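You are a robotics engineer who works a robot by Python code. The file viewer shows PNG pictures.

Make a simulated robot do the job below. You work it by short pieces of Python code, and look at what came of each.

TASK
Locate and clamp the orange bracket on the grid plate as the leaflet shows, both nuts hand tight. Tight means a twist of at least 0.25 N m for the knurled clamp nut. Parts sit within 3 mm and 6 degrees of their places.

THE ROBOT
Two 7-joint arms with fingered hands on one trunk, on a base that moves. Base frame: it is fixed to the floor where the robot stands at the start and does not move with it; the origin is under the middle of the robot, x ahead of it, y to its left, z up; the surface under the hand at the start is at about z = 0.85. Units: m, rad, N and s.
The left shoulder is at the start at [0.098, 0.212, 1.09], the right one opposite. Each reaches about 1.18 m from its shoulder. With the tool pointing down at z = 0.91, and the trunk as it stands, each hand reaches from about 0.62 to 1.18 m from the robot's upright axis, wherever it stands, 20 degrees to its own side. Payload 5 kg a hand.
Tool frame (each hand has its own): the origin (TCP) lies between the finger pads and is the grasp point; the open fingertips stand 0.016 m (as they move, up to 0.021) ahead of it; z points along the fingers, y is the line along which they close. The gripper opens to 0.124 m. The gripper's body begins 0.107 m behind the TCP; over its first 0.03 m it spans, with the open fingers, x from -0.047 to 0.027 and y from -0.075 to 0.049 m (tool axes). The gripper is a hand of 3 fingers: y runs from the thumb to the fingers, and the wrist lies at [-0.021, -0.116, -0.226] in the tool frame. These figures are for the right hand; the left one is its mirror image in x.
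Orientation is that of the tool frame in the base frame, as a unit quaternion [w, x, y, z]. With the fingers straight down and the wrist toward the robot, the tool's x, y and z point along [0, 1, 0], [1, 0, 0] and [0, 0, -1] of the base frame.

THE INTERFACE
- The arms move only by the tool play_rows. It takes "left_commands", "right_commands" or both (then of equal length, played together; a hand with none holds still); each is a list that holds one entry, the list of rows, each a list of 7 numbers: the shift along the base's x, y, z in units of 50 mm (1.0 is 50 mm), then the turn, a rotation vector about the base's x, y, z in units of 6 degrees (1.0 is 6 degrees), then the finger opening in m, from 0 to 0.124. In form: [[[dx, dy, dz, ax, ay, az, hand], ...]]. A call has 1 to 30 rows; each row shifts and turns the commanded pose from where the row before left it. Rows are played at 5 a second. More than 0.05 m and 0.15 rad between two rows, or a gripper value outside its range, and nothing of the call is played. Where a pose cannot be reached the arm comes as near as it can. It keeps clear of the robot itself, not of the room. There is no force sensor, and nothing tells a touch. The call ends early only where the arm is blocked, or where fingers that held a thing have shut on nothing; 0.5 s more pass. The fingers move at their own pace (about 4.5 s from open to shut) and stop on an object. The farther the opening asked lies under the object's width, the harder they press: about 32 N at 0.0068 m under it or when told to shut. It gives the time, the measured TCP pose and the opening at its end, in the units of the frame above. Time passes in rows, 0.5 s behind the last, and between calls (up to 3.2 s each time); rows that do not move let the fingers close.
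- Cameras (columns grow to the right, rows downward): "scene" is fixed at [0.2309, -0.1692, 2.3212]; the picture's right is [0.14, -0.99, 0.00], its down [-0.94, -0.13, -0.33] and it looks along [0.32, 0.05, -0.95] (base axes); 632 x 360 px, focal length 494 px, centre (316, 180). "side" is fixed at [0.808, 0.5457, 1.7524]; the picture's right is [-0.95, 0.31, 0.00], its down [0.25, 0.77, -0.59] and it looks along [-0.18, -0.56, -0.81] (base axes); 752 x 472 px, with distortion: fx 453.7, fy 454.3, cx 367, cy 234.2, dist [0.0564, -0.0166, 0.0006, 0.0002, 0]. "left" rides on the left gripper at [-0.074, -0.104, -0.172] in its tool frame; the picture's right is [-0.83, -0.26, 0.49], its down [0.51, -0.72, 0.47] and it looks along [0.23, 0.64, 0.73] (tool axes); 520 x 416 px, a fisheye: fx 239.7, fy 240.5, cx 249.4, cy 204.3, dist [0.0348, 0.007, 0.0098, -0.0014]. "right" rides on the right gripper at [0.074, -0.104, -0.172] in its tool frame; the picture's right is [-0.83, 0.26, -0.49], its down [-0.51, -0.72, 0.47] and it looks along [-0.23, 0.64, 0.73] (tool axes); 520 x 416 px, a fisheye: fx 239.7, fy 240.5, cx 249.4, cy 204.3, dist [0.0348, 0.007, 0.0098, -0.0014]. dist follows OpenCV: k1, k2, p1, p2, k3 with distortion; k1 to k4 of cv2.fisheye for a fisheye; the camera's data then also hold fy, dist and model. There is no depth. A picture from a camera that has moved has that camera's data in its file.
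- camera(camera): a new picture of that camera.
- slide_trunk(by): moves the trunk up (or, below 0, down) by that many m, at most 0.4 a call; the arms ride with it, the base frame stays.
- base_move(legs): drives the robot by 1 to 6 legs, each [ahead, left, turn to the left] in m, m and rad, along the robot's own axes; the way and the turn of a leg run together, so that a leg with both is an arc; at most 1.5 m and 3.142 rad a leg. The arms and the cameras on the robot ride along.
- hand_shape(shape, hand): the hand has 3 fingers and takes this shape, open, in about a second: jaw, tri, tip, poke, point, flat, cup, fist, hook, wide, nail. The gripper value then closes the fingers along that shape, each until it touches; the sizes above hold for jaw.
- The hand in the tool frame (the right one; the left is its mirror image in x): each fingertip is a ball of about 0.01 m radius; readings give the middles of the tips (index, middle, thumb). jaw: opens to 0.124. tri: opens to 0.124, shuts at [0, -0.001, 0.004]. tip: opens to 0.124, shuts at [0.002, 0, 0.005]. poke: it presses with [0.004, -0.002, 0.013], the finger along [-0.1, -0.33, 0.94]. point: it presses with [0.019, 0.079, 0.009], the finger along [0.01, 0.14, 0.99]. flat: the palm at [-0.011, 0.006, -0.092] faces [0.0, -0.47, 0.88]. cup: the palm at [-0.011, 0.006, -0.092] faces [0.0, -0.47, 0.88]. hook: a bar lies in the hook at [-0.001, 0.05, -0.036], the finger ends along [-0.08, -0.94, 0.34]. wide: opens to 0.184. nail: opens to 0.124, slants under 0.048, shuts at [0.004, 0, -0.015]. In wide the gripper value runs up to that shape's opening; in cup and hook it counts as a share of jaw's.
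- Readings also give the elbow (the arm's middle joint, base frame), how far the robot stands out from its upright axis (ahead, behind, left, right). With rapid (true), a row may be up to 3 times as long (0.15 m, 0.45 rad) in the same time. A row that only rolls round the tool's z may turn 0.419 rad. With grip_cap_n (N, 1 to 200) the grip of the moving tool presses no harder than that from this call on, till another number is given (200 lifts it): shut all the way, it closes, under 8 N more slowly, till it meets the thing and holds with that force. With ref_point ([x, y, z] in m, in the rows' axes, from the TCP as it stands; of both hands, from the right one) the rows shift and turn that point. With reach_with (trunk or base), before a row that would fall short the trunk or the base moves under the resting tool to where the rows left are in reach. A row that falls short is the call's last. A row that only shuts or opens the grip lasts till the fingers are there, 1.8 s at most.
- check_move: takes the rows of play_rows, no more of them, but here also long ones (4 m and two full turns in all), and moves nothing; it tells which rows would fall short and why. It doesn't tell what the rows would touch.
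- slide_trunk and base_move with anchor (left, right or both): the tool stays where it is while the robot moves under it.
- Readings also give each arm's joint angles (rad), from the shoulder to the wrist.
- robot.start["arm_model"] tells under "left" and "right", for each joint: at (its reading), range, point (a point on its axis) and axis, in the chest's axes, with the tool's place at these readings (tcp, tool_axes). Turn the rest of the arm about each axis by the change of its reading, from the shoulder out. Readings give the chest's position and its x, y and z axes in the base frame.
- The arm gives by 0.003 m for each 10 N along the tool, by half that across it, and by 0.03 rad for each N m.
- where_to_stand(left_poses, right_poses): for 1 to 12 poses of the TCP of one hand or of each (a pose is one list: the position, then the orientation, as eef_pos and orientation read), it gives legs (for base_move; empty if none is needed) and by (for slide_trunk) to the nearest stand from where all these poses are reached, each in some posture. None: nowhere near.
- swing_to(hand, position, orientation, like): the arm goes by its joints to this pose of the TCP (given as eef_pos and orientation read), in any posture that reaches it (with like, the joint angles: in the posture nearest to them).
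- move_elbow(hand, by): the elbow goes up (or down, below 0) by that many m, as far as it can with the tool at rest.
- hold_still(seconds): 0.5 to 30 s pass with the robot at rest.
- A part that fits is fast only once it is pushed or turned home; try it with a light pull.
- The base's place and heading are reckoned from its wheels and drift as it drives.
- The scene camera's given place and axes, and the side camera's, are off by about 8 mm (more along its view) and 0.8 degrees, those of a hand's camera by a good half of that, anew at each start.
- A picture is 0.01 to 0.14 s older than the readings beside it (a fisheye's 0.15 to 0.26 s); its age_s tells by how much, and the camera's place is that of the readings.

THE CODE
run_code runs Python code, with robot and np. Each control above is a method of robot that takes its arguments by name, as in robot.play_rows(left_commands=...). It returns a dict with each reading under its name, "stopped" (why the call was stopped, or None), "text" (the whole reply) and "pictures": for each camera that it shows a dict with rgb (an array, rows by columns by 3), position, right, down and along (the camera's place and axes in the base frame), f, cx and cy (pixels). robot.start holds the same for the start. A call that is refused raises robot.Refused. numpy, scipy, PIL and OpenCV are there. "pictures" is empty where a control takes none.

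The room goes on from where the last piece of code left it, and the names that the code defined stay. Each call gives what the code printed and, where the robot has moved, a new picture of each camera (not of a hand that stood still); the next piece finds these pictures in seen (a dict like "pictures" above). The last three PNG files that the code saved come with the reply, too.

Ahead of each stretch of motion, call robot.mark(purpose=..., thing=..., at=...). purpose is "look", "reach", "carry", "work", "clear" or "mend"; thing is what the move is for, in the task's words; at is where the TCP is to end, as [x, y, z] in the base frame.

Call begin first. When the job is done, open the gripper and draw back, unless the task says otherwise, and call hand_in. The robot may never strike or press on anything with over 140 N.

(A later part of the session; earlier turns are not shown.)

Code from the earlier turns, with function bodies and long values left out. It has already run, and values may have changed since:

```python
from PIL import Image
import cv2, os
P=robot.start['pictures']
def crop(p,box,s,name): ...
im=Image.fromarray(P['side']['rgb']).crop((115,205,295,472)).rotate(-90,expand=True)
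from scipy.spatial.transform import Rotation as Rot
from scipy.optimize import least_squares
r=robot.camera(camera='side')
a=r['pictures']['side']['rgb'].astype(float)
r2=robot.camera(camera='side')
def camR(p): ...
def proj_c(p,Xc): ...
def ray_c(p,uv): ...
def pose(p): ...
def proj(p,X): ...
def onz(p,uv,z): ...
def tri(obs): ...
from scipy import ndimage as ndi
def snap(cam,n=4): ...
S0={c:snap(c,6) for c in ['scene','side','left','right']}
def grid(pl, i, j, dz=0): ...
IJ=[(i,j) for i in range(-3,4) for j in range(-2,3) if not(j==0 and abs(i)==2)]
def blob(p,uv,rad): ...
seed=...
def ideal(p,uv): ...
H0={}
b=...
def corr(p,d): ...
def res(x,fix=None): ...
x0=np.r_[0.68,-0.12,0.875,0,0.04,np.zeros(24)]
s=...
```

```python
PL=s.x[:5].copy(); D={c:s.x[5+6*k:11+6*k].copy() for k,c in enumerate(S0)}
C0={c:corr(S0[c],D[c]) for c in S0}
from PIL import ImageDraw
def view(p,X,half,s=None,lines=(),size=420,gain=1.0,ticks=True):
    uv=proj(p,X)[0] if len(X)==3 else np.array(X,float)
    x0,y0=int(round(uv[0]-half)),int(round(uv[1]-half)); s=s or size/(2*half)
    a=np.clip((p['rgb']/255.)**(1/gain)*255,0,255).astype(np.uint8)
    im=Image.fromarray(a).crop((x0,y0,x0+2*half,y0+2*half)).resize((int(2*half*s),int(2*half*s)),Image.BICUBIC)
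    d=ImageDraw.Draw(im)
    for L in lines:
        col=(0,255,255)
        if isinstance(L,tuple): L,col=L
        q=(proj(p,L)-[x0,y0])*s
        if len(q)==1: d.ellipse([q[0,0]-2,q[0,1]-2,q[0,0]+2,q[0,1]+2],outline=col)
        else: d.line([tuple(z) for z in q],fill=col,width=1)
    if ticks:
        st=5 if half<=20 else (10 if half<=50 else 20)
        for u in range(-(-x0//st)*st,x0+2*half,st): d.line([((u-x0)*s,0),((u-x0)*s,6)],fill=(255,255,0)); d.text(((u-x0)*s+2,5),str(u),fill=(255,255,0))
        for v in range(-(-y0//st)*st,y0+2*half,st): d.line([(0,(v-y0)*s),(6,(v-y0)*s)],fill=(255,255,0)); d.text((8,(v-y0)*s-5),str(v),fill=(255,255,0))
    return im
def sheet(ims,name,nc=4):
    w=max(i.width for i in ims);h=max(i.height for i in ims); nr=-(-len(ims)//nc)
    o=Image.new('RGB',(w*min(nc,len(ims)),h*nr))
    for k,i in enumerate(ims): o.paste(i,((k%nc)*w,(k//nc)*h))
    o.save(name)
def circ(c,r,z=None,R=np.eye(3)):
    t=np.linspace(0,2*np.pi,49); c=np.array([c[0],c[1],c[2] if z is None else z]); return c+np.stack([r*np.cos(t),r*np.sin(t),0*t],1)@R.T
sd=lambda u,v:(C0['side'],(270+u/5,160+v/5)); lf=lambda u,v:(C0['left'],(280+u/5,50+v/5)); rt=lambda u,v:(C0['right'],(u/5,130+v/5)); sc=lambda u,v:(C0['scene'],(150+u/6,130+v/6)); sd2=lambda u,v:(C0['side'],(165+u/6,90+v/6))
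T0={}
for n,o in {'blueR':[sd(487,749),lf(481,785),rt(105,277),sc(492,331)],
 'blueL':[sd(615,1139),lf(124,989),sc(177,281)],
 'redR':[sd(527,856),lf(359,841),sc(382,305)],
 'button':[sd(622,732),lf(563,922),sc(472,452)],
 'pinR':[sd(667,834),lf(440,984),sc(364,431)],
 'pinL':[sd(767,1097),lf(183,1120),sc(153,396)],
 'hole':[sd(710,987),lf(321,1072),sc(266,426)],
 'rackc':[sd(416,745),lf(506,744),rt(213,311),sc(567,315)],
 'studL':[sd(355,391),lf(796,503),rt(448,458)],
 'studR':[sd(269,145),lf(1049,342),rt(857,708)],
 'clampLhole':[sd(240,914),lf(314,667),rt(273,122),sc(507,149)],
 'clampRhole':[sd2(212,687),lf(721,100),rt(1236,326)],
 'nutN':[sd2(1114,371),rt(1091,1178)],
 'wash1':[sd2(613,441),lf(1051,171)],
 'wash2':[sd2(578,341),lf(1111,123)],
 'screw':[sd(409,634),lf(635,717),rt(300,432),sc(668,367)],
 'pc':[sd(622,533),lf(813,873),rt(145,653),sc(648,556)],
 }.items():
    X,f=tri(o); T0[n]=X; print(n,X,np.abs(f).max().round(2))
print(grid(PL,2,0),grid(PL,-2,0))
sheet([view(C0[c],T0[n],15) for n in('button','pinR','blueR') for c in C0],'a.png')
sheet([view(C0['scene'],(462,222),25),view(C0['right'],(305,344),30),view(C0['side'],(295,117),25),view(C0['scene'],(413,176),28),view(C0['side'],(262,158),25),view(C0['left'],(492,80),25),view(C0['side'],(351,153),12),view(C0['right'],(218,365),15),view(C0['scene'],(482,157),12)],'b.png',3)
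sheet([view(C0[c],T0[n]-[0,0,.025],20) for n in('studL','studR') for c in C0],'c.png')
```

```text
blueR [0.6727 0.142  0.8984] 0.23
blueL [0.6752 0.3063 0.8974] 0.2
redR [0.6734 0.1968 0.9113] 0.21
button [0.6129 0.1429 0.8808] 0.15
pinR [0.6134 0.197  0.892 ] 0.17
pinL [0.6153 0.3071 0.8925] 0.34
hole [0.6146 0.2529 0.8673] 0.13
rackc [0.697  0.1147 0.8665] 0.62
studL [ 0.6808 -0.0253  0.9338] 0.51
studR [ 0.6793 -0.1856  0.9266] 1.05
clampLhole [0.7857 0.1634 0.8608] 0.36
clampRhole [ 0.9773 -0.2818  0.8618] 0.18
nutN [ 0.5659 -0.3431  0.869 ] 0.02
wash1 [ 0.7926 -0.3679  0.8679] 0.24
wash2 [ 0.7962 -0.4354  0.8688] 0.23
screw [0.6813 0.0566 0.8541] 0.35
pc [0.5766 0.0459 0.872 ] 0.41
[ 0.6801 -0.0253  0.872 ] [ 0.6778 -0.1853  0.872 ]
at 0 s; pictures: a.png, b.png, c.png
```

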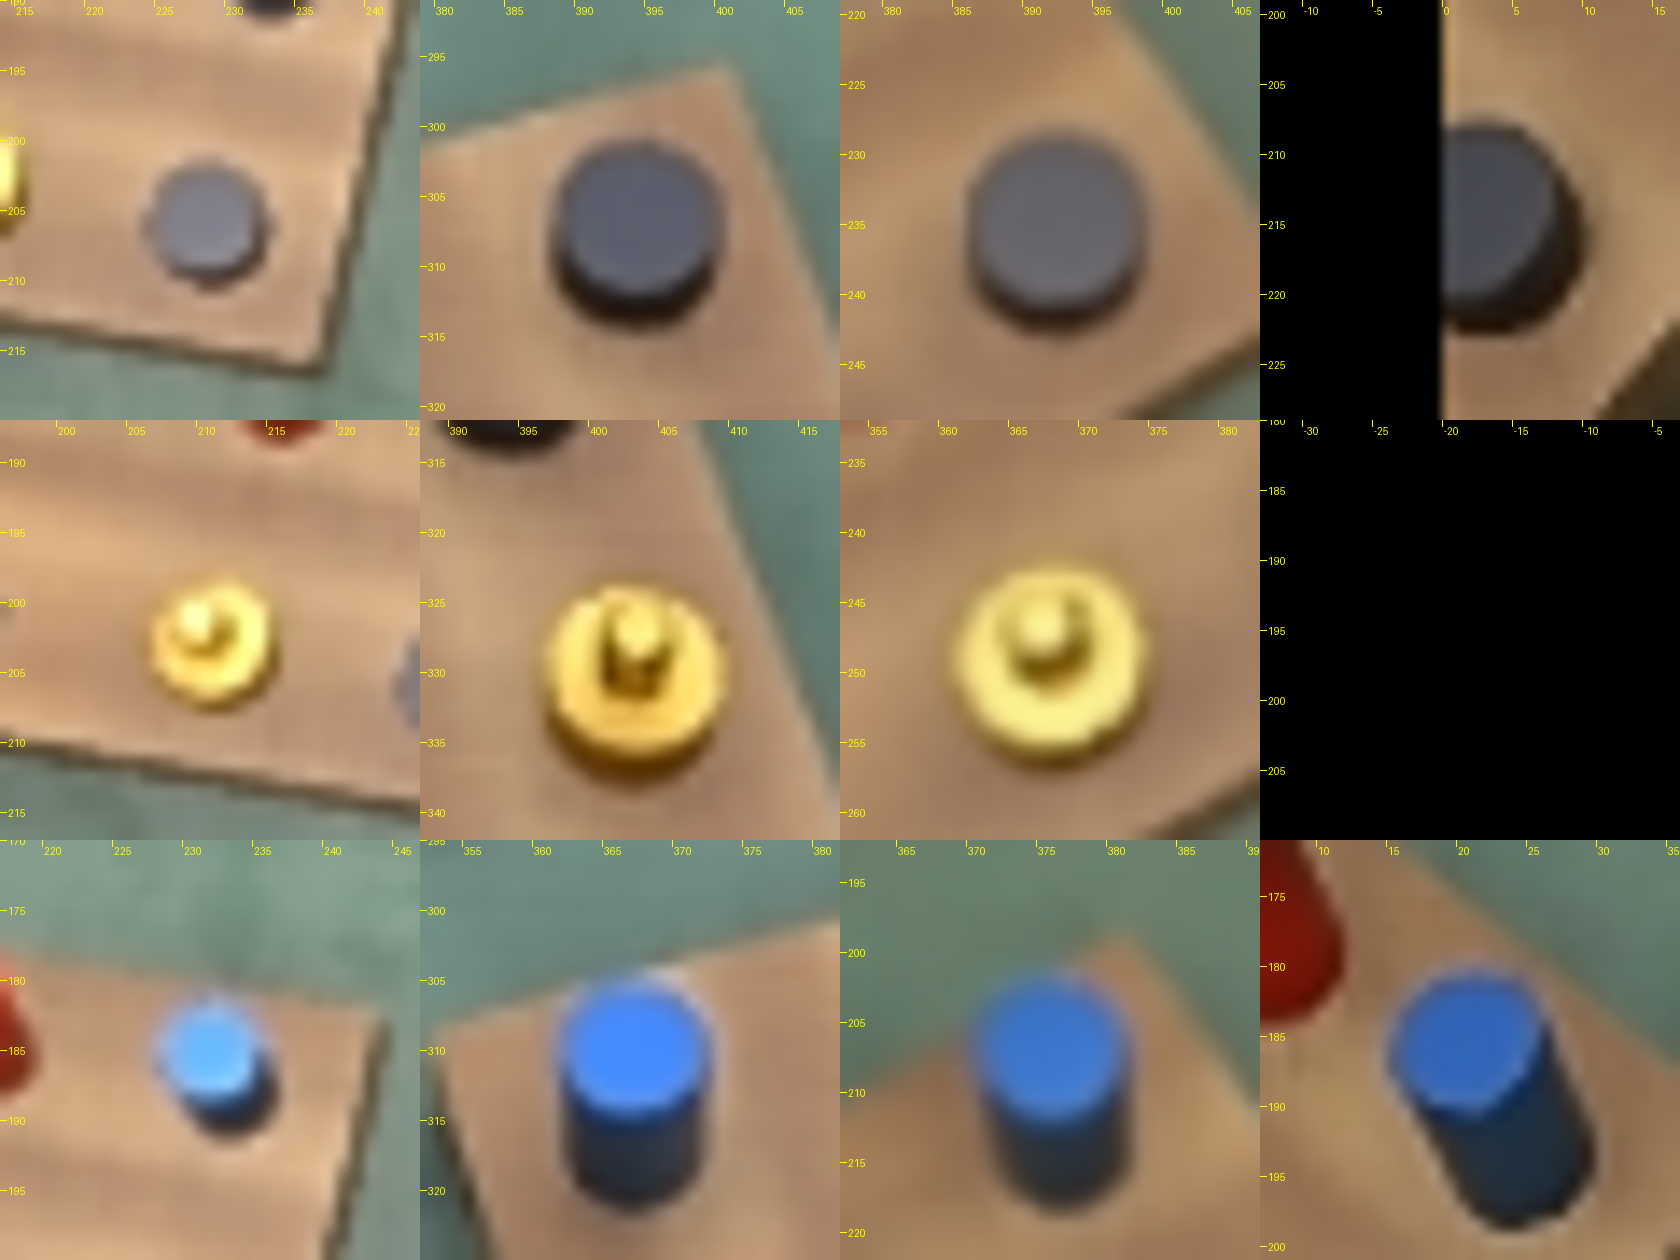

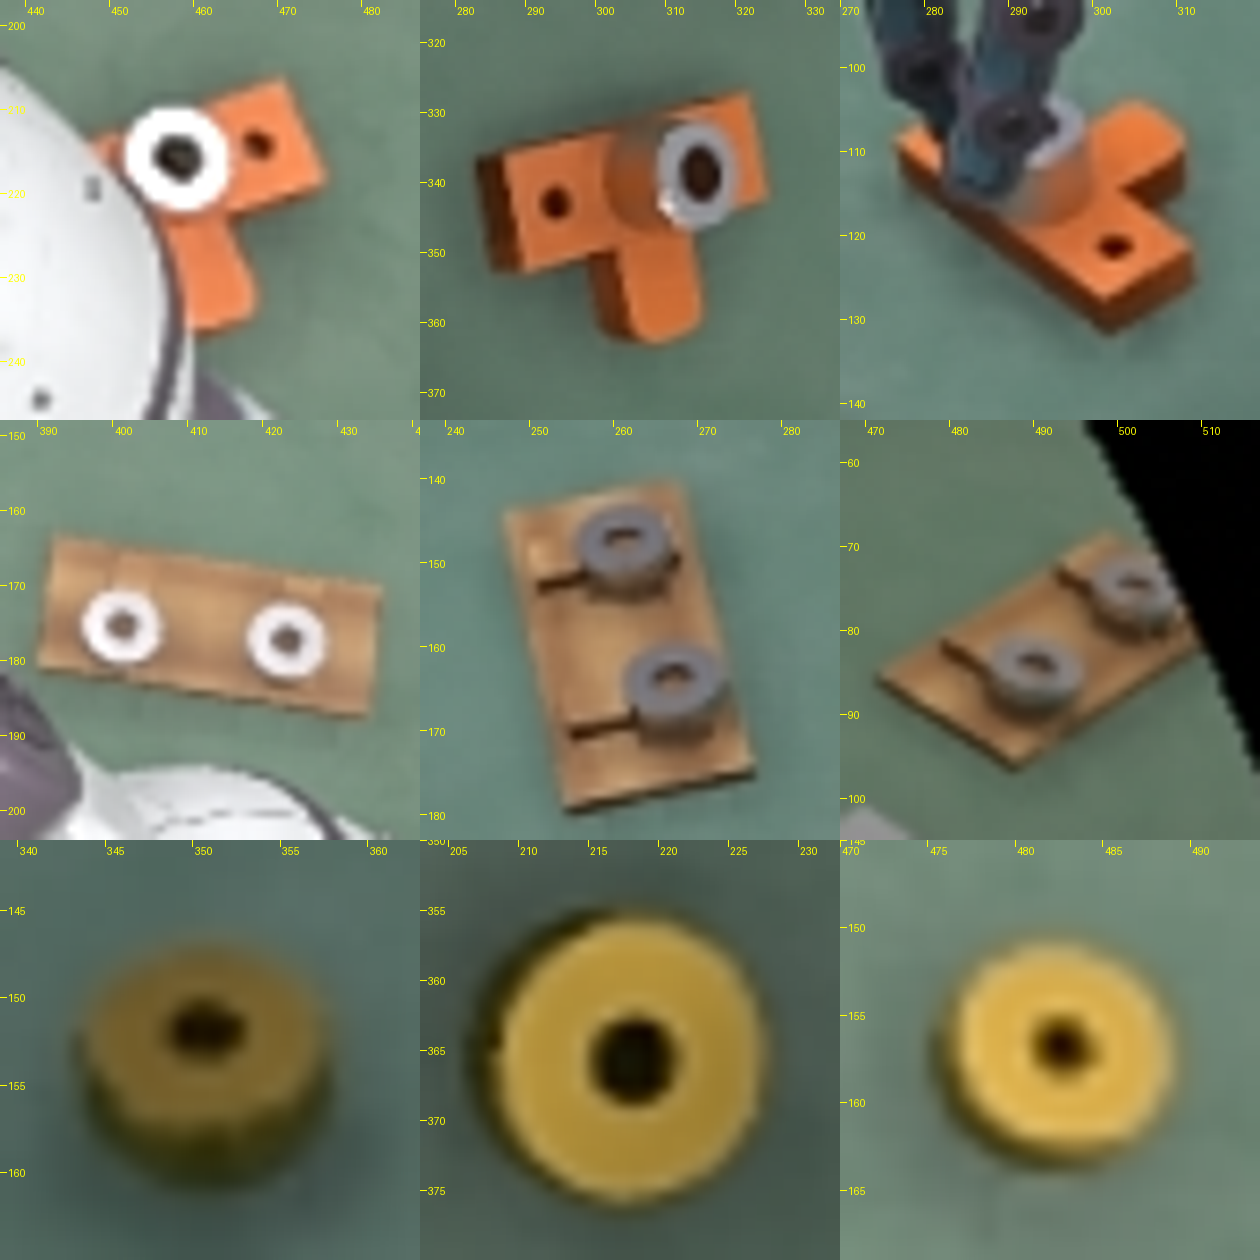

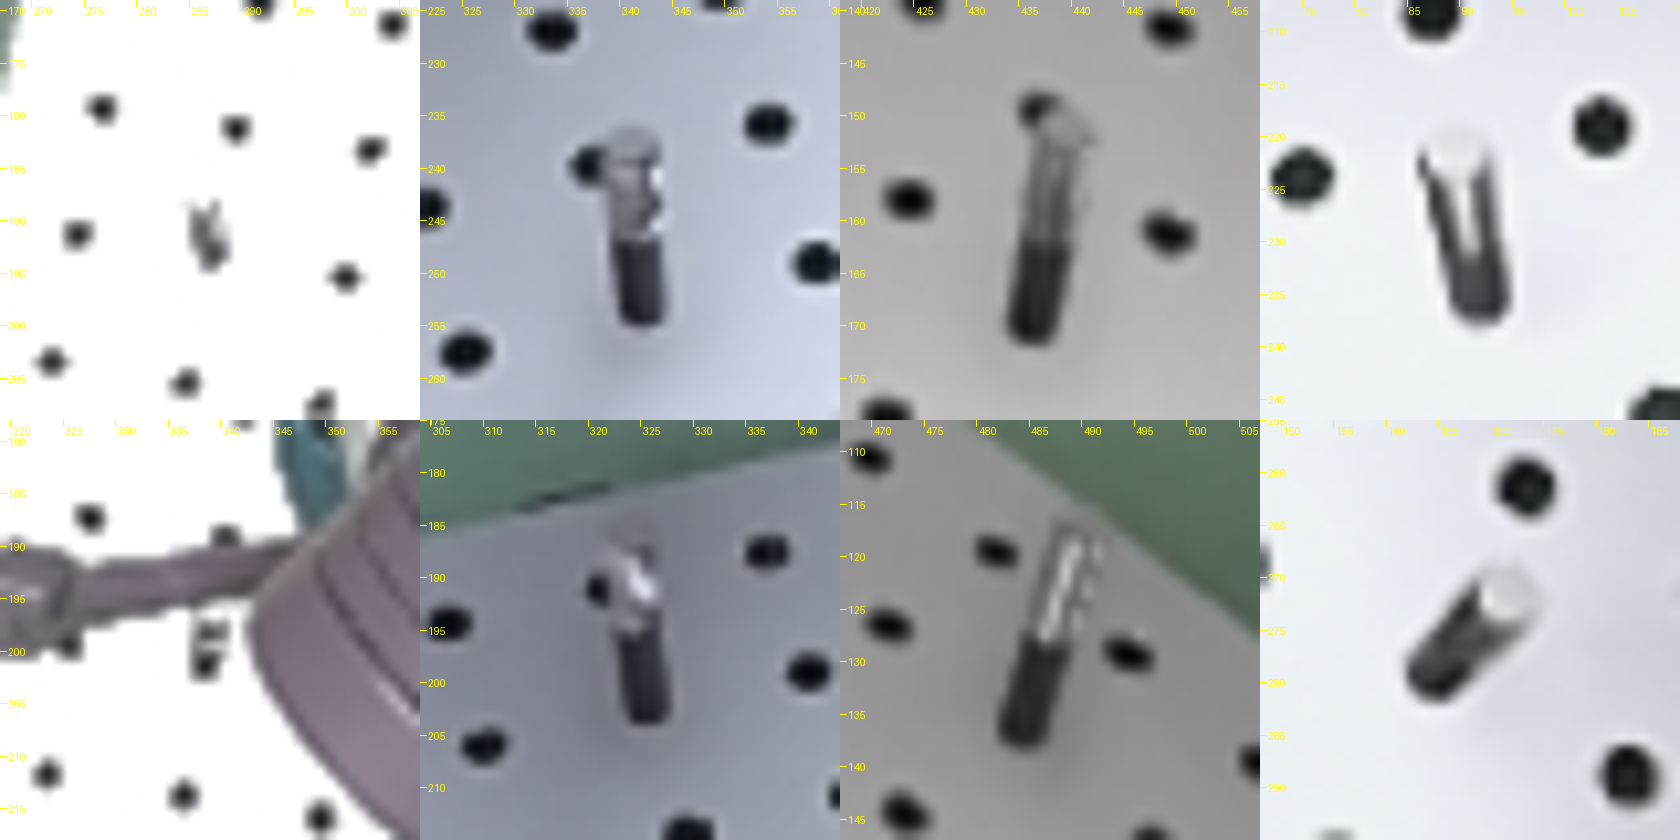

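```python
s_,r_,c_,l_=C0['side'],C0['right'],C0['scene'],C0['left']
for n,o in {'boss':[(c_,(437+178/8.4,197+158/8.4)),(r_,(275+(699-420)/7,314+174/7))],
 'bholeL':[(s_,(270+(1114-840)/8.4,92+246/8.4)),(r_,(275+(556-420)/7,314+203/7))],
 'bc1':[(s_,(270+(1106-840)/8.4,92+300/8.4)),(r_,(275+(502-420)/7,314+151/7))],
 'bc2':[(s_,(270+(1192-840)/8.4,92+248/8.4)),(r_,(275+(526-420)/7,314+273/7))],
 'bc1b':[(s_,(270+(1109-840)/8.4,92+334/8.4)),(r_,(275+(475-420)/7,314+158/7))],
 'bc3':[(c_,(437+284/8.4,197+78/8.4)),(r_,(275+(748-420)/7,314+92/7)),(s_,(270+(895-840)/8.4,92+138/8.4))],
 'bc4':[(c_,(437+328/8.4,197+180/8.4)),(r_,(275+(768-420)/7,314+199/7))],
 'nutF':[(c_,(470+(1063-840)/17.5,145+(1044-840)/17.5)),sd2(313,135)],
 'wash1':[sd2(613,441),lf(1051,171),(c_,(385+122/7.5,148+(626-420)/7.5))],
 'wash2':[sd2(578,341),lf(1111,123),(c_,(385+287/7.5,148+(640-420)/7.5))]}.items():
    X,f=tri(o); T0[n]=X; print(n,X,np.abs(f).max().round(2))
print('bholeR',onz(c_,(437+258/8.4,197+145/8.4),.866),'tab',onz(r_,(275+(672-420)/7,314+340/7),.866))
print('clampL',onz(s_,[sd(*a)[1] for a in [(207,797),(144,836),(283,1019),(316,998),(302,944),(240,982)]],.861))
print('clampR',onz(s_,[sd2(*a)[1] for a in [(105,651),(79,706),(326,714),(332,692),(282,663),(262,722)]],.861))
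AM=robot.start['arm_model']
def fk(h,q,full=False):
    m=AM[h]; R=np.eye(3); t=np.zeros(3); pts=[];axs=[]
    for k in range(7):
        a=np.array(m['axis'][k]); a=a/np.linalg.norm(a); p=np.array(m['point'][k])
        pts.append(R@p+t); axs.append(R@a)
        Rk=cv2.Rodrigues(a*(q[k]-m['at'][k]))[0]; t=t+R@(p-Rk@p); R=R@Rk
    X=R@np.array(m['tcp'])+t; Rt=R@np.array(m['tool_axes']).T
    return (X,Rt,np.array(pts),np.array(axs)) if full else (X,Rt)
R0=np.array([[0,1,0],[1,0,0],[0,0,-1.]]).T
def Rz(a): return Rot.from_euler('z',a,degrees=True).as_matrix()
def Rdown(psi): return Rz(psi)@R0
CH=(np.array(robot.start['chest position']),np.array(robot.start['chest axes']).T)
def ik(h,X,R,q0,ch=None,it=60):
    ch=ch or CH; Xc=ch[1].T@(np.array(X)-ch[0]); Rc=ch[1].T@R; q=np.array(q0,float); rg=np.array(AM[h]['range']); lo,hi=rg[:,0]+.01,rg[:,1]-.01
    q=np.clip(q,lo,hi)
    for _ in range(it):
        x,r,pts,axs=fk(h,q,True); e=np.r_[Xc-x,0.3*cv2.Rodrigues(Rc@r.T)[0].ravel()]
        if np.linalg.norm(e)<3e-4: break
        J=np.vstack([np.cross(axs,x-pts).T,0.3*axs.T]); w=np.ones(7)
        for _2 in range(3):
            Jw=J*w; dq=Jw.T@np.linalg.solve(Jw@Jw.T+1e-4*np.eye(6),e)
            bad=((q<=lo+1e-6)&(dq<0))|((q>=hi-1e-6)&(dq>0))
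            if not bad.any(): break
            w[bad]=0
        dq*=min(1,0.3/max(np.abs(dq).max(),1e-9)); q=np.clip(q+dq,lo,hi)
    return q,np.linalg.norm(e)
def yawrange(h,X,ch=None):
    q0=robot.start[h+'_joint angles']; best=None
    for p0 in ([0,30,60,-30,90] if h=='right' else [0,-30,-60,30,-90]):
        q,e=ik(h,X,Rdown(p0),q0,ch,150)
        if e<1e-3: best=(p0,q);break
    if not best: return None
    out=[]
    for sg in(-1,1):
        p,q=best
        while abs(p)<300:
            q2,e=ik(h,X,Rdown(p+sg*10),q,ch)
            if e>1e-3: break
            p+=sg*10;q=q2
        out.append(p)
    return out
pts={'button':(.613,.143,.885),'pinL':(.615,.307,.885),'c3':(.68,.015,.9),'studL':(.68,-.025,.94),'mid':(.68,-.105,.91),'studR':(.68,-.185,.94),'c-3':(.68,-.225,.9),'brk':(.62,-.59,.89),'clL':(.786,.163,.87),'clR':(.977,-.28,.87),'w':(.795,-.4,.87),'nutN':(.566,-.343,.87),'nutF':tuple(T0['nutF'])}
for dx in (0,-0.12):
    print('base dx',dx)
    for n,X in pts.items(): print(n,[yawrange(h,X,(CH[0]+[dx,0,0],CH[1])) for h in('left','right')])
```

```text
boss [ 0.6807 -0.5469  0.8918] 0.06
bholeL [ 0.6625 -0.5102  0.8654] 0.04
bc1 [ 0.6722 -0.4815  0.8682] 0.17
bc2 [ 0.6369 -0.5054  0.8627] 0.22
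bc1b [ 0.672  -0.4854  0.8493] 0.0
bc3 [ 0.7244 -0.5902  0.865 ] 0.31
bc4 [ 0.6885 -0.6085  0.8643] 0.27
nutF [ 0.8943 -0.6199  0.8679] 0.32
wash1 [ 0.7929 -0.369   0.8671] 0.24
wash2 [ 0.7968 -0.4376  0.8673] 0.3
bholeR [[ 0.6982 -0.5823  0.866 ]] tab [[ 0.6282 -0.5714  0.866 ]]
clampL [[0.7864 0.109  0.861 ]
 [0.8156 0.1181 0.861 ]
 [0.7799 0.2115 0.861 ]
 [0.7652 0.2072 0.861 ]
 [0.7647 0.1838 0.861 ]
 [0.7925 0.1915 0.861 ]]
clampR [[ 1.0183 -0.3168  0.861 ]
 [ 1.0308 -0.2892  0.861 ]
 [ 0.9345 -0.2543  0.861 ]
 [ 0.9307 -0.2655  0.861 ]
 [ 0.9486 -0.2879  0.861 ]
 [ 0.9601 -0.2579  0.861 ]]
base dx 0
button [[-240, 80], [-280, 70]]
pinL [[-230, 100], [-100, 80]]
c3 [[-240, 120], [-290, 60]]
studL [[-240, 120], [-290, 60]]
mid [[-240, 120], [-300, 50]]
studR [[-240, 120], [-300, 40]]
c-3 [[-240, 110], [-300, 40]]
brk [None, [-300, 0]]
clL [[-210, 130], [-300, 60]]
clR [[-60, 10], [-120, 20]]
w [[-110, 20], [-300, 20]]
nutN [[-210, 60], [-300, 30]]
nutF [None, [-130, -10]]
base dx -0.12
button [[-230, 120], [-300, 60]]
pinL [[-210, 130], [-70, 60]]
c3 [[-220, 130], [-300, 50]]
studL [[-210, 130], [-300, 50]]
mid [[-210, 130], [-300, 40]]
studR [[-170, 110], [-300, 40]]
c-3 [[-160, 100], [-300, 30]]
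brk [None, [-300, 0]]
clL [[-150, 150], [-80, 40]]
clR [None, [-60, 0]]
w [[-50, -20], [-150, 10]]
nutN [[-170, 60], [-300, 30]]
nutF [None, [-70, -20]]
at 0 s; pictures: none, as the robot has not moved
```

```python
sa=lambda u,v:(c_,(165+u/7,20+v/7)); rb=lambda u,v:(r_,(30+u/6,v/6)); lc=lambda u,v:(l_,(190+u/6,10+v/6))
LF={}
for n,o in {'bl':[sa(147,682),rb(47,583),lc(442,1103)],'br':[sa(1029,787),rb(797,1040),lc(1196,621)],'tr':[sa(1073,186),rb(1196,357),lc(868,32)],'tl':[sa(73,74),lc(43,553)]}.items():
    X,f=tri(o); LF[n]=X; print(n,X,np.abs(f).max().round(2))
def rect(p,O,U,V,W,H):
    uu,vv=np.meshgrid((np.arange(W)+.5)/W,(np.arange(H)+.5)/H)
    q=proj(p,O+uu.reshape(-1,1)*U+vv.reshape(-1,1)*V).reshape(H,W,2).astype(np.float32)-.5
    return cv2.remap(p['rgb'],q[...,0],q[...,1],cv2.INTER_CUBIC)
Image.fromarray(rect(r_,LF['tl'],LF['br']-LF['bl'],LF['bl']-LF['tl'],1300,1000)).save('a.png')
Image.fromarray(rect(s_,LF['tl'],LF['br']-LF['bl'],LF['bl']-LF['tl'],1300,1000)).save('b.png')
def qR(q): return Rot.from_quat([q[1],q[2],q[3],q[0]]).as_matrix()
LAST=robot.start
CMD={h:[np.array(LAST[h+'_eef_pos']),0.0,0.124] for h in('left','right')}
def chk(h,wps):
    X,ps,g=CMD[h]; rows=[]
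    for w in wps:
        d=np.array(w[:3])-X; dp=w[3]-ps; n=int(abs(dp)//100)+1
        rows+=[[*(d/.05/n),0,0,dp/6/n,0.05]]*n; X=np.array(w[:3]);ps=w[3]
    r=robot.check_move(**{h+'_commands':[[list(map(float,x)) for x in rows]]}); print(r['text']); return r
r=chk('left',[(.613,.14,.95,-45),(.613,.14,.885,-45),(.613,.14,.95,-45),(.719,-.106,.97,-20),(.719,-.106,.89,-20)]); print(r.keys())
r=chk('right',[(.66,-.43,1.04,10),(.68,-.547,.95,-125),(.68,-.547,.885,-125),(.68,-.5,1.0,-100),(.68,-.105,1.0,28),(.68,-.105,.92,28)])
r=chk('right',[(.66,-.43,1.04,0),(.98,-.283,.95,-115),(.98,-.283,.868,-115),(.9,-.283,1.0,-90),(.68,-.02,1.0,0),(.68,-.02,.92,0)])
r=chk('right',[(.66,-.43,1.04,0),(.68,-.185,.95,30),(.68,-.185,.95,-60),(.68,-.185,.95,-120),(.68,-.185,.95,-180),(.68,-.185,.95,-240),(.68,-.185,.95,-290)])
```

```text
bl [0.8965 0.3505 0.8519] 0.16
br [ 0.9034 -0.068   0.8536] 0.39
tr [ 1.0555 -0.0644  1.1115] 0.52
tl [1.0488 0.3554 1.1095] 0.16
every row is in reach
left fingertips at the last pose, as now bent (base frame): [[0.783, -0.138, 0.885], [0.791, -0.114, 0.884], [0.651, -0.081, 0.887]]
dict_keys(['stopped', 'text', 'every row is in reach', 'left fingertips at the last pose, as now bent (base frame)', 'pictures'])
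every row is in reach
right fingertips at the last pose, as now bent (base frame): [[0.739, -0.064, 0.916], [0.752, -0.086, 0.915], [0.617, -0.139, 0.918]]
every row is in reach
right fingertips at the last pose, as now bent (base frame): [[0.752, -0.011, 0.916], [0.753, -0.036, 0.915], [0.609, -0.02, 0.918]]
every row is in reach
right fingertips at the last pose, as now bent (base frame): [[0.697, -0.116, 0.946], [0.72, -0.123, 0.945], [0.656, -0.253, 0.948]]
at 0 s; pictures: scene, side, a.png, b.png
```

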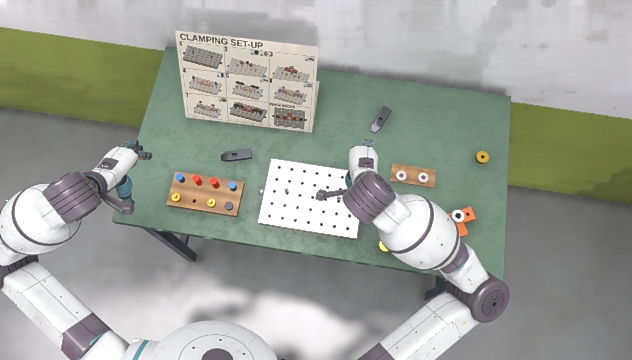

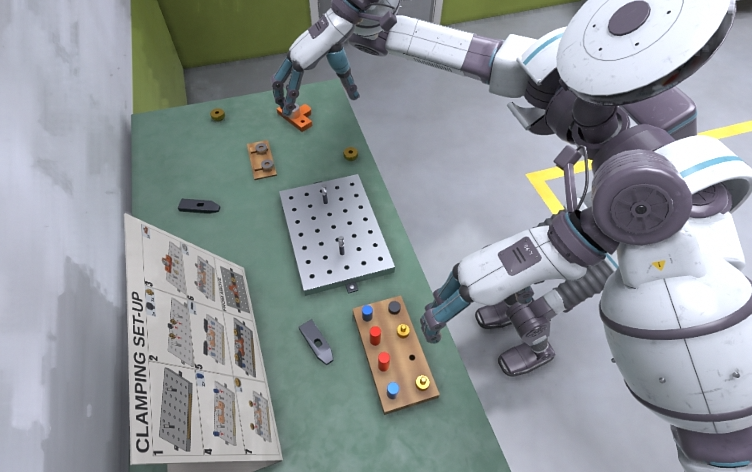

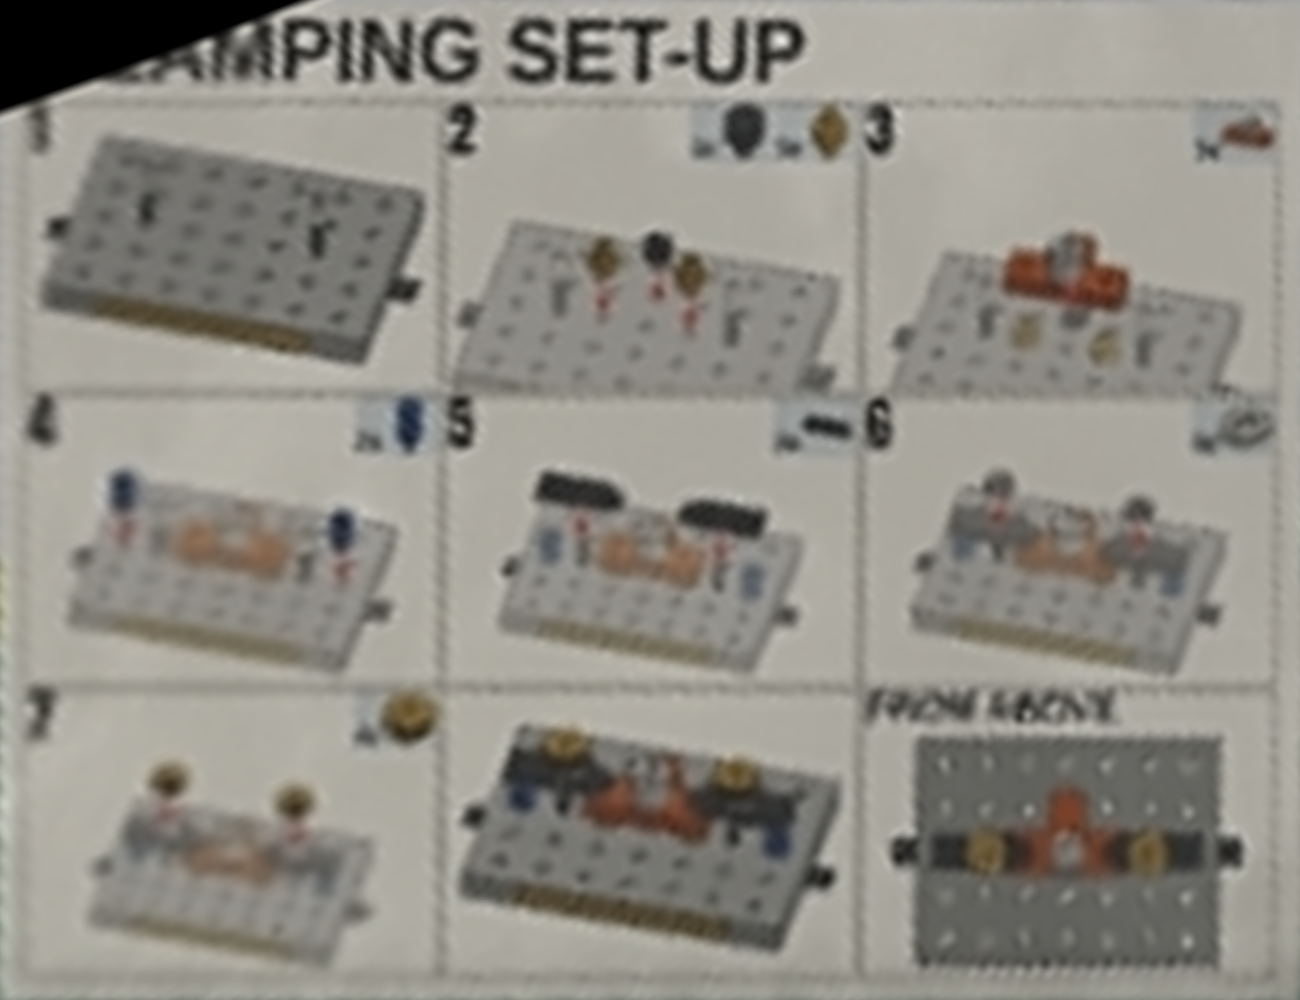

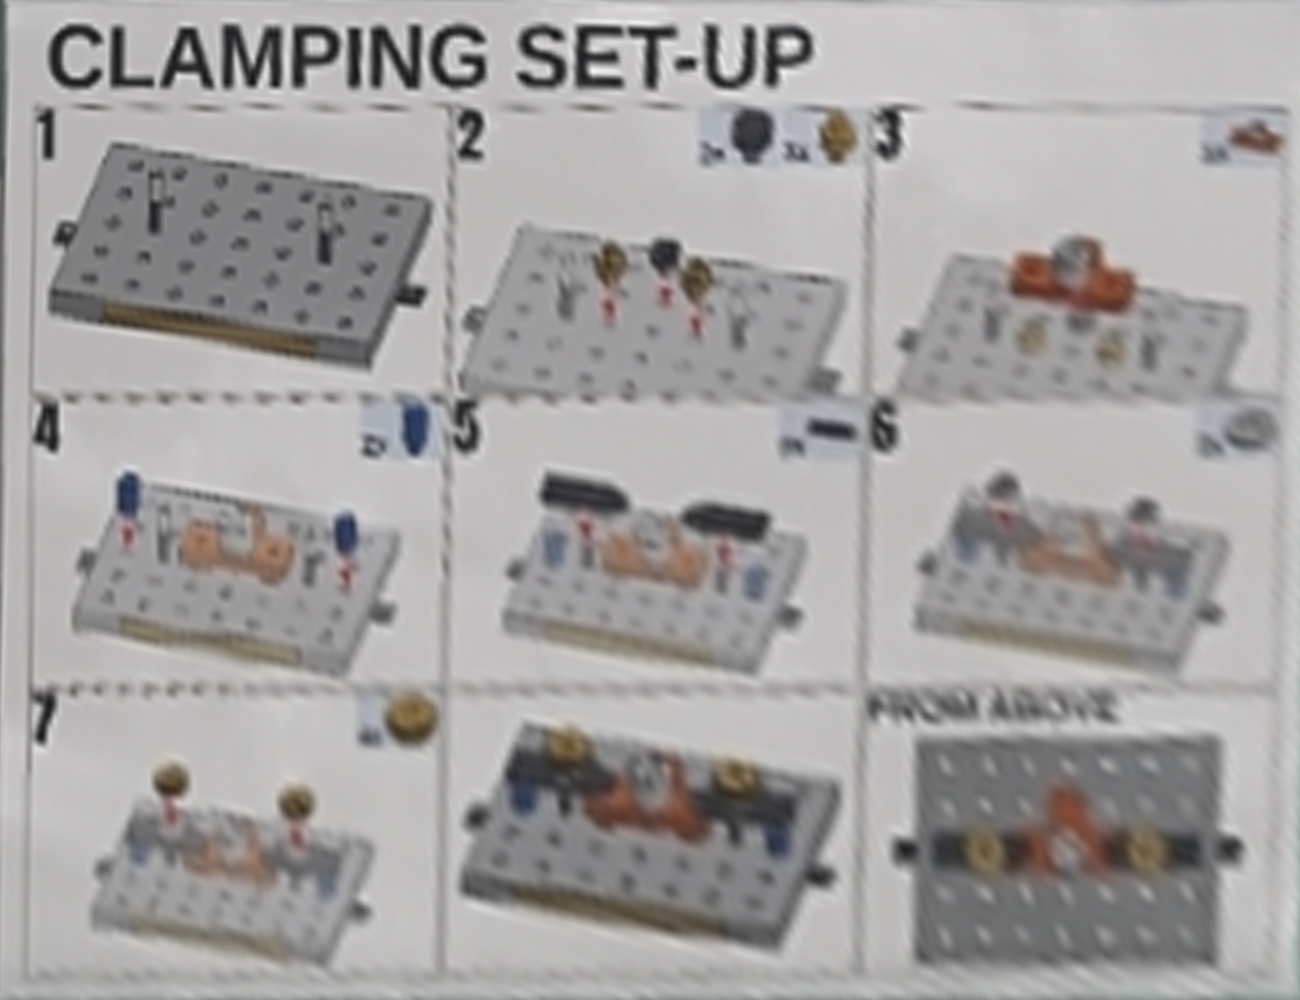

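```python
CMD={h:np.r_[robot.start[h+'_eef_pos'],0.,0.124,0.,0.] for h in('left','right')}  # x y z psi grip tiltx tilty
def Rof(w): return Rot.from_rotvec(np.radians([w[5],w[6],0])).as_matrix()@Rdown(w[3])
def full(h,wps):
    out=[CMD[h].copy()]
    for w in wps:
        n=out[-1].copy()
        for k,v in enumerate(w):
            if v is not None: n[k]=v
        out.append(n)
    return np.array(out)
def plan(h,wps,v=0.036,w=8.0,blend=0.03,acc=0.011,n=None,vs=None):
    W=full(h,wps); L=lambda d:np.maximum(np.linalg.norm(d[...,:3],axis=-1),np.linalg.norm(d[...,[3,5,6]],axis=-1)*0.036/w)
    vs=vs or [v]*len(wps)
    pts=[W[0]];vv=[vs[0]]
    def line(b,v_):
        a=pts[-1]
        for t in np.linspace(0,1,120)[1:]: pts.append(a+(b-a)*t); vv.append(v_)
    for k in range(1,len(W)-1):
        la,lb=L(W[k]-W[k-1]),L(W[k+1]-W[k]); bl=blend[k-1] if isinstance(blend,list) else blend
        bl=bl if isinstance(bl,tuple) else (bl,bl)
        a=W[k]+(W[k-1]-W[k])*min(.5,bl[0]/max(la,1e-9)); b=W[k]+(W[k+1]-W[k])*min(.5,bl[1]/max(lb,1e-9)); line(a,vs[k-1])
        for t in np.linspace(0,1,60)[1:]: pts.append((1-t)**2*a+2*t*(1-t)*W[k]+t*t*b); vv.append(min(0.026,max(vs[k-1],vs[k])))
    line(W[-1],vs[-1]); pts=np.array(pts); ds=L(np.diff(pts,axis=0))+1e-9; vv=np.array(vv); vv[0]=vv[-1]=1e-5
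    for i in range(1,len(vv)): vv[i]=min(vv[i],np.sqrt(vv[i-1]**2+2*acc*ds[i-1]))
    for i in range(len(vv)-2,-1,-1): vv[i]=min(vv[i],np.sqrt(vv[i+1]**2+2*acc*ds[i]))
    t=np.r_[0,np.cumsum(2*ds/(vv[1:]+vv[:-1]))]; N=max(int(np.ceil(t[-1])),n or 1)
    tt=np.linspace(0,t[-1],N+1); return np.stack([np.interp(tt,t,pts[:,k]) for k in range(7)],1)
def torows(Q):
    return [[*map(float,(b[:3]-a[:3])/.05),*map(float,np.degrees(Rot.from_matrix(Rof(b)@Rof(a).T).as_rotvec())/6),float(np.clip(b[4],0,.124))] for a,b in zip(Q[:-1],Q[1:])]
LOG=[]
def rep(h):
    X=np.array(LAST[h+'_eef_pos']); dR=np.degrees(Rot.from_matrix(qR(LAST[h+'_orientation'])@Rof(CMD[h]).T).as_rotvec())
    print(h,'cmd',CMD[h],'err mm',((X-CMD[h][:3])*1000).round(1),'deg',dR.round(2),'open',LAST[h+'_opening'],'\n  tips',np.array(LAST[h+'_fingertips']).tolist(),'q',np.array(LAST[h+'_joint angles']).round(2),'elbow',LAST[h+'_elbow'],'chest',LAST['chest position'])
def play(quiet=False,**kw):
    global LAST
    Qs={h:kw.pop(h) for h in('left','right') if h in kw}; N=max(len(q) for q in Qs.values())
    Qs={h:np.vstack([q,np.repeat(q[-1:],N-len(q),0)]) for h,q in Qs.items()}
    for a in range(0,N-1,30):
        r=robot.play_rows(**{h+'_commands':[torows(q[a:a+31])] for h,q in Qs.items()},**kw); LAST=r
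        for h,q in Qs.items(): CMD[h]=q[a:a+31][-1].copy()
        LOG.append(({h:CMD[h].copy() for h in CMD},{k:v for k,v in r.items() if k!='pictures'}))
        if r['stopped']: print('STOPPED',r['stopped']); print(r['text']); break
    if not quiet:
        print('rows',N-1,'t',r['t'])
        for h in Qs: rep(h)
    return r
VIEWS=[]
def shot(cams=('left','right','side','scene'),n=3):
    S={}
    for c in cams:
        p=snap(c,n)
        if c in CMD: p['cmd']=CMD[c].copy(); p['eef']=(np.array(LAST[c+'_eef_pos']),qR(LAST[c+'_orientation'])); p['tips']=np.array(LAST[c+'_fingertips'])
        S[c]=p
    VIEWS.append(S); return S
for h in CMD: S0[h]['cmd']=CMD[h].copy(); S0[h]['eef']=(np.array(LAST[h+'_eef_pos']),qR(LAST[h+'_orientation'])); S0[h]['tips']=np.array(LAST[h+'_fingertips'])
for c in S0: S0[c]['holes']=H0[c]
VIEWS.append(S0)
QL=plan('left',[(.611,.141,.95,-45,.048)]); QR=plan('right',[(.665,-.44,1.04,8,.07)],n=len(QL)-1)
robot.mark(purpose='reach',thing='black rest button',at=[.611,.141,.95])
r=play(left=QL,right=QR); print(r['text'])
S=shot()
```

```text
rows 12 t 2.9
left cmd [  0.611   0.141   0.95  -45.      0.048   0.      0.   ] err mm [1. 0. 0.] deg [0.34 0.39 0.18] open 0.0483 
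  tips [[-0.0076, 0.031, 0.0045], [0.0156, 0.0333, 0.0044], [0.0001, -0.0337, 0.0034]] q [ 1.75  0.99 -0.82  2.27  1.37 -1.42  0.38] elbow [0.3673, 0.5953, 0.9898] chest [0.0813, -0.0006, 1.1032]
right cmd [ 0.665 -0.44   1.04   8.     0.07   0.     0.   ] err mm [ 0.4 -1.   1.2] deg [-0.06 -0.25 -0.3 ] open 0.0699 
  tips [[0.0079, 0.0415, 0.0046], [-0.0142, 0.0439, 0.0048], [-0.0004, -0.046, 0.0037]] q [ 1.91  1.41 -0.85  2.01 -1.71  1.4  -2.7 ] elbow [0.2045, -0.6791, 1.087] chest [0.0813, -0.0006, 1.1032]
t: 2.9
left_eef_pos: [0.612, 0.141, 0.95]
left_orientation: [-0.004, 0.923, 0.384, -0.002]
left_opening: 0.0483
left_shape: jaw
left_fingertips: [[-0.0076, 0.031, 0.0045], [0.0156, 0.0333, 0.0044], [0.0001, -0.0337, 0.0034]]
left_joint angles: [1.747, 0.986, -0.817, 2.267, 1.368, -1.415, 0.38]
left_elbow: [0.3673, 0.5953, 0.9898]
right_eef_pos: [0.6654, -0.441, 1.0412]
right_orientation: [0.002, 0.658, 0.753, 0.001]
right_opening: 0.0699
right_shape: jaw
right_fingertips: [[0.0079, 0.0415, 0.0046], [-0.0142, 0.0439, 0.0048], [-0.0004, -0.046, 0.0037]]
right_joint angles: [1.909, 1.412, -0.852, 2.011, -1.709, 1.398, -2.698]
right_elbow: [0.2045, -0.6791, 1.087]
left joints allow a turn about the tool's z of: [3.491, -2.618]
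right joints allow a turn about the tool's z of: [1.745, -0.175]
trunk travel left (down, up): [-0.279, 0.284]
robot x, y, heading: [0.0008, 0.0025, 0.003]
stands out: [0.754, 0.297, 0.687, 0.764]
chest position: [0.0813, -0.0006, 1.1032]
chest axes: [[0.8094, 0.0, -0.5872], [0.0, 1.0, 0.0], [0.5872, 0.0, 0.8094]]
at 3 s; pictures: scene, right, left, side
```

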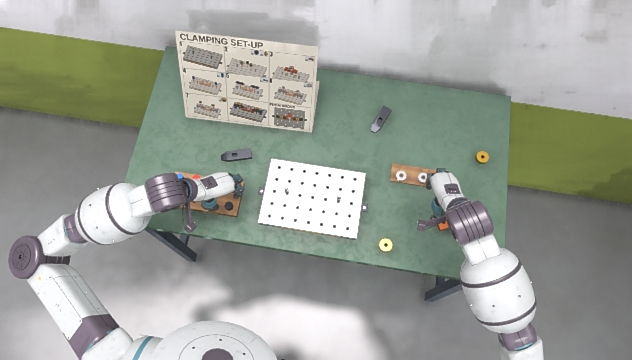

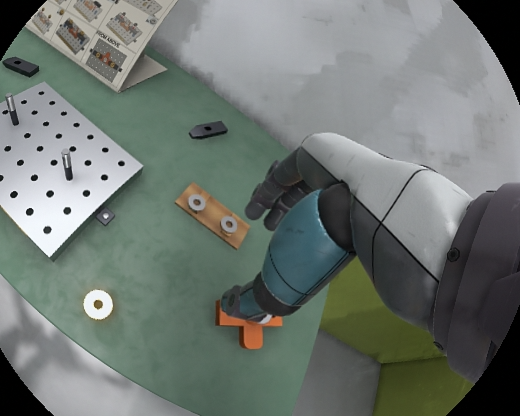

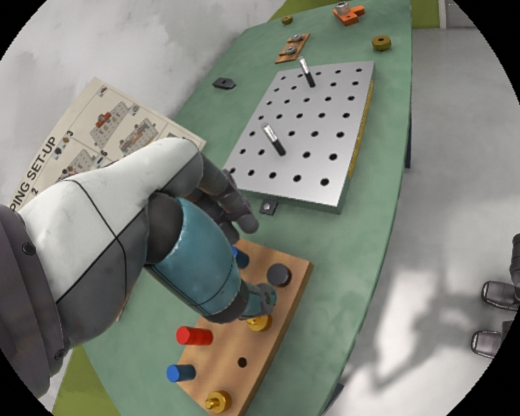

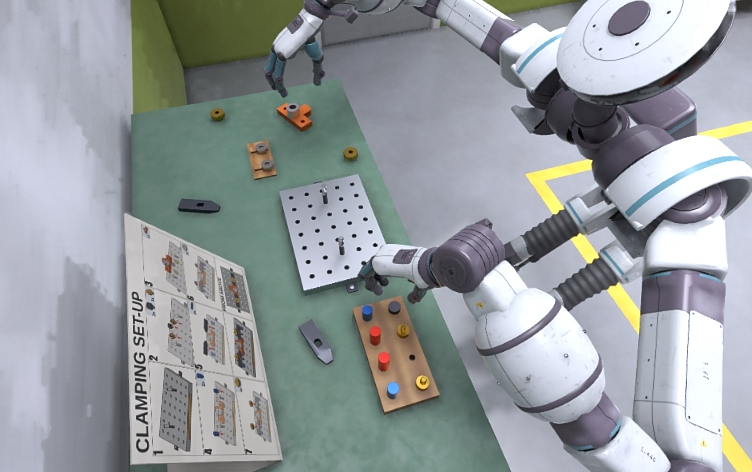

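```python
G={ij:grid(PL,*ij) for ij in [(i,j) for i in range(-3,4) for j in range(-2,3)]}
OFF=np.zeros(4); HE={h:D[h].copy() for h in CMD}; CEN=PL[:3].copy()
def w2b(X): return (np.array(X)-CEN)@Rz(np.degrees(OFF[3])).T+CEN+OFF[:3]
def b2w(X): return (np.array(X)-CEN-OFF[:3])@Rz(np.degrees(OFF[3]))+CEN
def predpose(p):
    c=p['cam']
    if c not in CMD: return C0[c]['R'],C0[c]['T']
    q=corr(p,HE[c]); return Rz(-np.degrees(OFF[3]))@q['R'],b2w(q['T'])
def samp(p,uv,order=1):
    a=p.get('rgbf'); a=p['rgb'].astype(float) if a is None else a
    return np.stack([ndi.map_coordinates(a[...,k],[uv[...,1]-.5,uv[...,0]-.5],order=order,cval=np.nan) for k in range(3)],-1)
USED=set()
def holeobs(p,ij):
    c=G[ij].copy(); g=np.arange(-13,13.1,.5)*1e-3; xx,yy=np.meshgrid(g,g); d=np.hypot(xx,yy)
    for it in range(6):
        w=samp(p,proj(p,c+np.stack([xx.ravel(),yy.ravel(),0*xx.ravel()],1))).mean(1).reshape(xx.shape)
        ring=(d>.0105)&(d<.013); ins=d<=.0105
        if np.isnan(w[d<.013]).any(): return None
        A=np.stack([np.ones_like(xx),xx,yy],-1); co=np.linalg.lstsq(A[ring],w[ring],rcond=None)[0]; bg=A@co; lo=w[ins].min()
        if co[0]-lo<25: return None
        wt=np.clip(((bg-w)/np.maximum(bg-lo,5)-.2)/.5,0,1)*ins
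        if wt.sum()<1: return None
        dx,dy=(wt*xx).sum()/wt.sum(),(wt*yy).sum()/wt.sum(); c+=[dx,dy,0]
    rad=np.sqrt(wt.sum()*.25/np.pi); q=np.std(w[ring]-bg[ring])/(co[0]-lo); sl=np.hypot(co[1],co[2])*.012/(co[0]-lo)
    if q>.05 or sl>.15 or not 4.3<rad<7: return None
    return proj(p,c)[0],rad
def pnp(p,verbose=True):
    R1,T1=predpose(p); p['R'],p['T']=R1,T1
    if p['cam'] not in CMD: return
    for it in range(3):
        ob={ij:holeobs(p,ij) for ij in IJ if ij not in USED}; ob={k:v for k,v in ob.items() if v}
        if len(ob)<4:
            p['holes']={}; p['R'],p['T']=R1,T1
            if verbose: print(p['cam'],'no plate')
            return
        mr=np.median([v[1] for v in ob.values()]); ob={k:v for k,v in ob.items() if abs(v[1]-mr)<.45}
        Xs=np.array([G[k] for k in ob]); uv=np.array([v[0] for v in ob.values()])
        def f(d): return np.r_[(proj_c(p,(Xs-T1-d[:3])@(R1@Rot.from_rotvec(d[3:]).as_matrix()))-uv).ravel()/.08,d[:3]/PRI[0],d[3:]/PRI[1]]
        s=least_squares(f,np.zeros(6),loss='soft_l1',x_scale=1e-3); s=least_squares(f,s.x,loss='cauchy',f_scale=2,x_scale=1e-3); d=s.x; p['R'],p['T']=R1@Rot.from_rotvec(d[3:]).as_matrix(),T1+d[:3]
    e=np.linalg.norm(proj(p,Xs)-uv,axis=1); p['holes']={k:u for k,u,ee in zip(ob,uv,e) if ee<.35}
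    if verbose: print(p['cam'],'holes',len(p['holes']),'/',len(ob),'rad',round(mr,2),'med px',np.median(e).round(3),'d mm',(d[:3]*1e3).round(2),'mrad',(d[3:]*1e3).round(1))
PRI=[.004,.01]
def bundle(verbose=True,sp=.0004,sr=.0015):
    global OFF
    V=[S[h] for S in VIEWS for h in CMD if h in S and len(S[h].get('holes',{}))>=6 and not S[h].get('dup')]
    def f(x):
        out=[]; Ro=Rz(np.degrees(x[3]))
        for k,p in enumerate(V):
            he=x[4:10] if p['cam']=='left' else x[10:16]; q=corr(p,he); n=x[16+6*k:22+6*k]; Rn=cv2.Rodrigues(n[3:])[0]; tcp=p['eef'][0]
            R=Rn@q['R']; T=Rn@(q['T']-tcp)+tcp+n[:3]
            Xs=(np.array([G[ij] for ij in p['holes']])-CEN)@Ro.T+CEN+x[:3]
            out+=[(proj_c(p,(Xs-T)@R)-np.array(list(p['holes'].values()))).ravel()/.1,n[:3]/sp,n[3:]/sr]
        out+=[x[4:7]/.003,x[7:10]/.006,x[10:13]/.003,x[13:16]/.006]
        for fn in EXTRA: out.append(np.atleast_1d(fn(x)))
        return np.concatenate(out)
    s=least_squares(f,np.r_[OFF,HE['left'],HE['right'],np.zeros(6*len(V))],x_scale=1e-3); x=s.x
    OFF=x[:4].copy(); HE['left']=x[4:10].copy(); HE['right']=x[10:16].copy(); sg=np.sqrt(np.diag(np.linalg.inv(s.jac.T@s.jac)))
    if verbose:
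        for n,sl in(('off',slice(0,4)),('L',slice(4,10)),('R',slice(10,16))): print(n,(x[sl]*1e3).round(2),'+-',(sg[sl]*1e3).round(2))
        if verbose>1: print((x[16:].reshape(-1,6)*1e3).round(2))
        print('view noise rms',(np.sqrt((x[16:].reshape(-1,6)**2).mean(0))*1e3).round(2))
EXTRA=[]
for h in CMD: pnp(S0[h])
for c in S: pnp(S[c])
bundle(2)
for V in VIEWS:
    for h in CMD:
        p=V[h]; X,R=p['eef']; print(h,R.T@(p['position']-X),(R.T@camR(p)).T.ravel())
```

```text
left holes 30 / 30 rad 5.15 med px 0.042 d mm [ 0.24  0.11 -0.07] mrad [-0.1  0.4  0.1]
right holes 33 / 33 rad 5.56 med px 0.066 d mm [0.09 0.13 0.01] mrad [-0.3  0.1 -0.2]
left holes 30 / 30 rad 5.24 med px 0.039 d mm [ 0.47 -0.35  2.42] mrad [ 2.6 -0.8  2.8]
right holes 24 / 24 rad 5.62 med px 0.048 d mm [ 1.51  0.23 -0.18] mrad [-0.1 -4.   0.8]
off [-0.14  1.06 -0.57 -1.41] +- [0.92 1.   2.14 2.19]
L [-2.94 -0.42  4.31  1.71  0.67  2.64] +- [1.26 1.31 1.66 1.6  1.52 1.89]
R [ 0.68 -0.33 -1.38 -8.09 -1.44  1.1 ] +- [1.37 1.51 1.77 1.6  1.76 1.94]
[[-0.04  0.02 -0.58  0.21  1.4   1.39]
 [-0.27 -0.42  0.16 -1.35  0.17 -0.64]
 [ 0.11 -0.05  0.55 -1.12 -0.7  -1.59]
 [ 0.21  0.45 -0.13  1.31  0.48  0.39]]
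view noise rms [0.18 0.31 0.41 1.1  0.83 1.12]
left [-0.0723 -0.104  -0.1707] [-0.8297 -0.261   0.4935  0.5073 -0.7214  0.4714  0.233   0.6415  0.7309]
right [ 0.0745 -0.1028 -0.17  ] [-0.8298  0.2621 -0.4927 -0.5075 -0.7218  0.4706 -0.2323  0.6406  0.7319]
left [-0.074  -0.1067 -0.1701] [-0.8302 -0.2596  0.4933  0.506  -0.7224  0.4714  0.234   0.6409  0.7311]
right [ 0.0742 -0.1043 -0.169 ] [-0.8296  0.2626 -0.4927 -0.5081 -0.7209  0.4714 -0.2314  0.6414  0.7315]
at 3 s; pictures: none, as the robot has not moved
```

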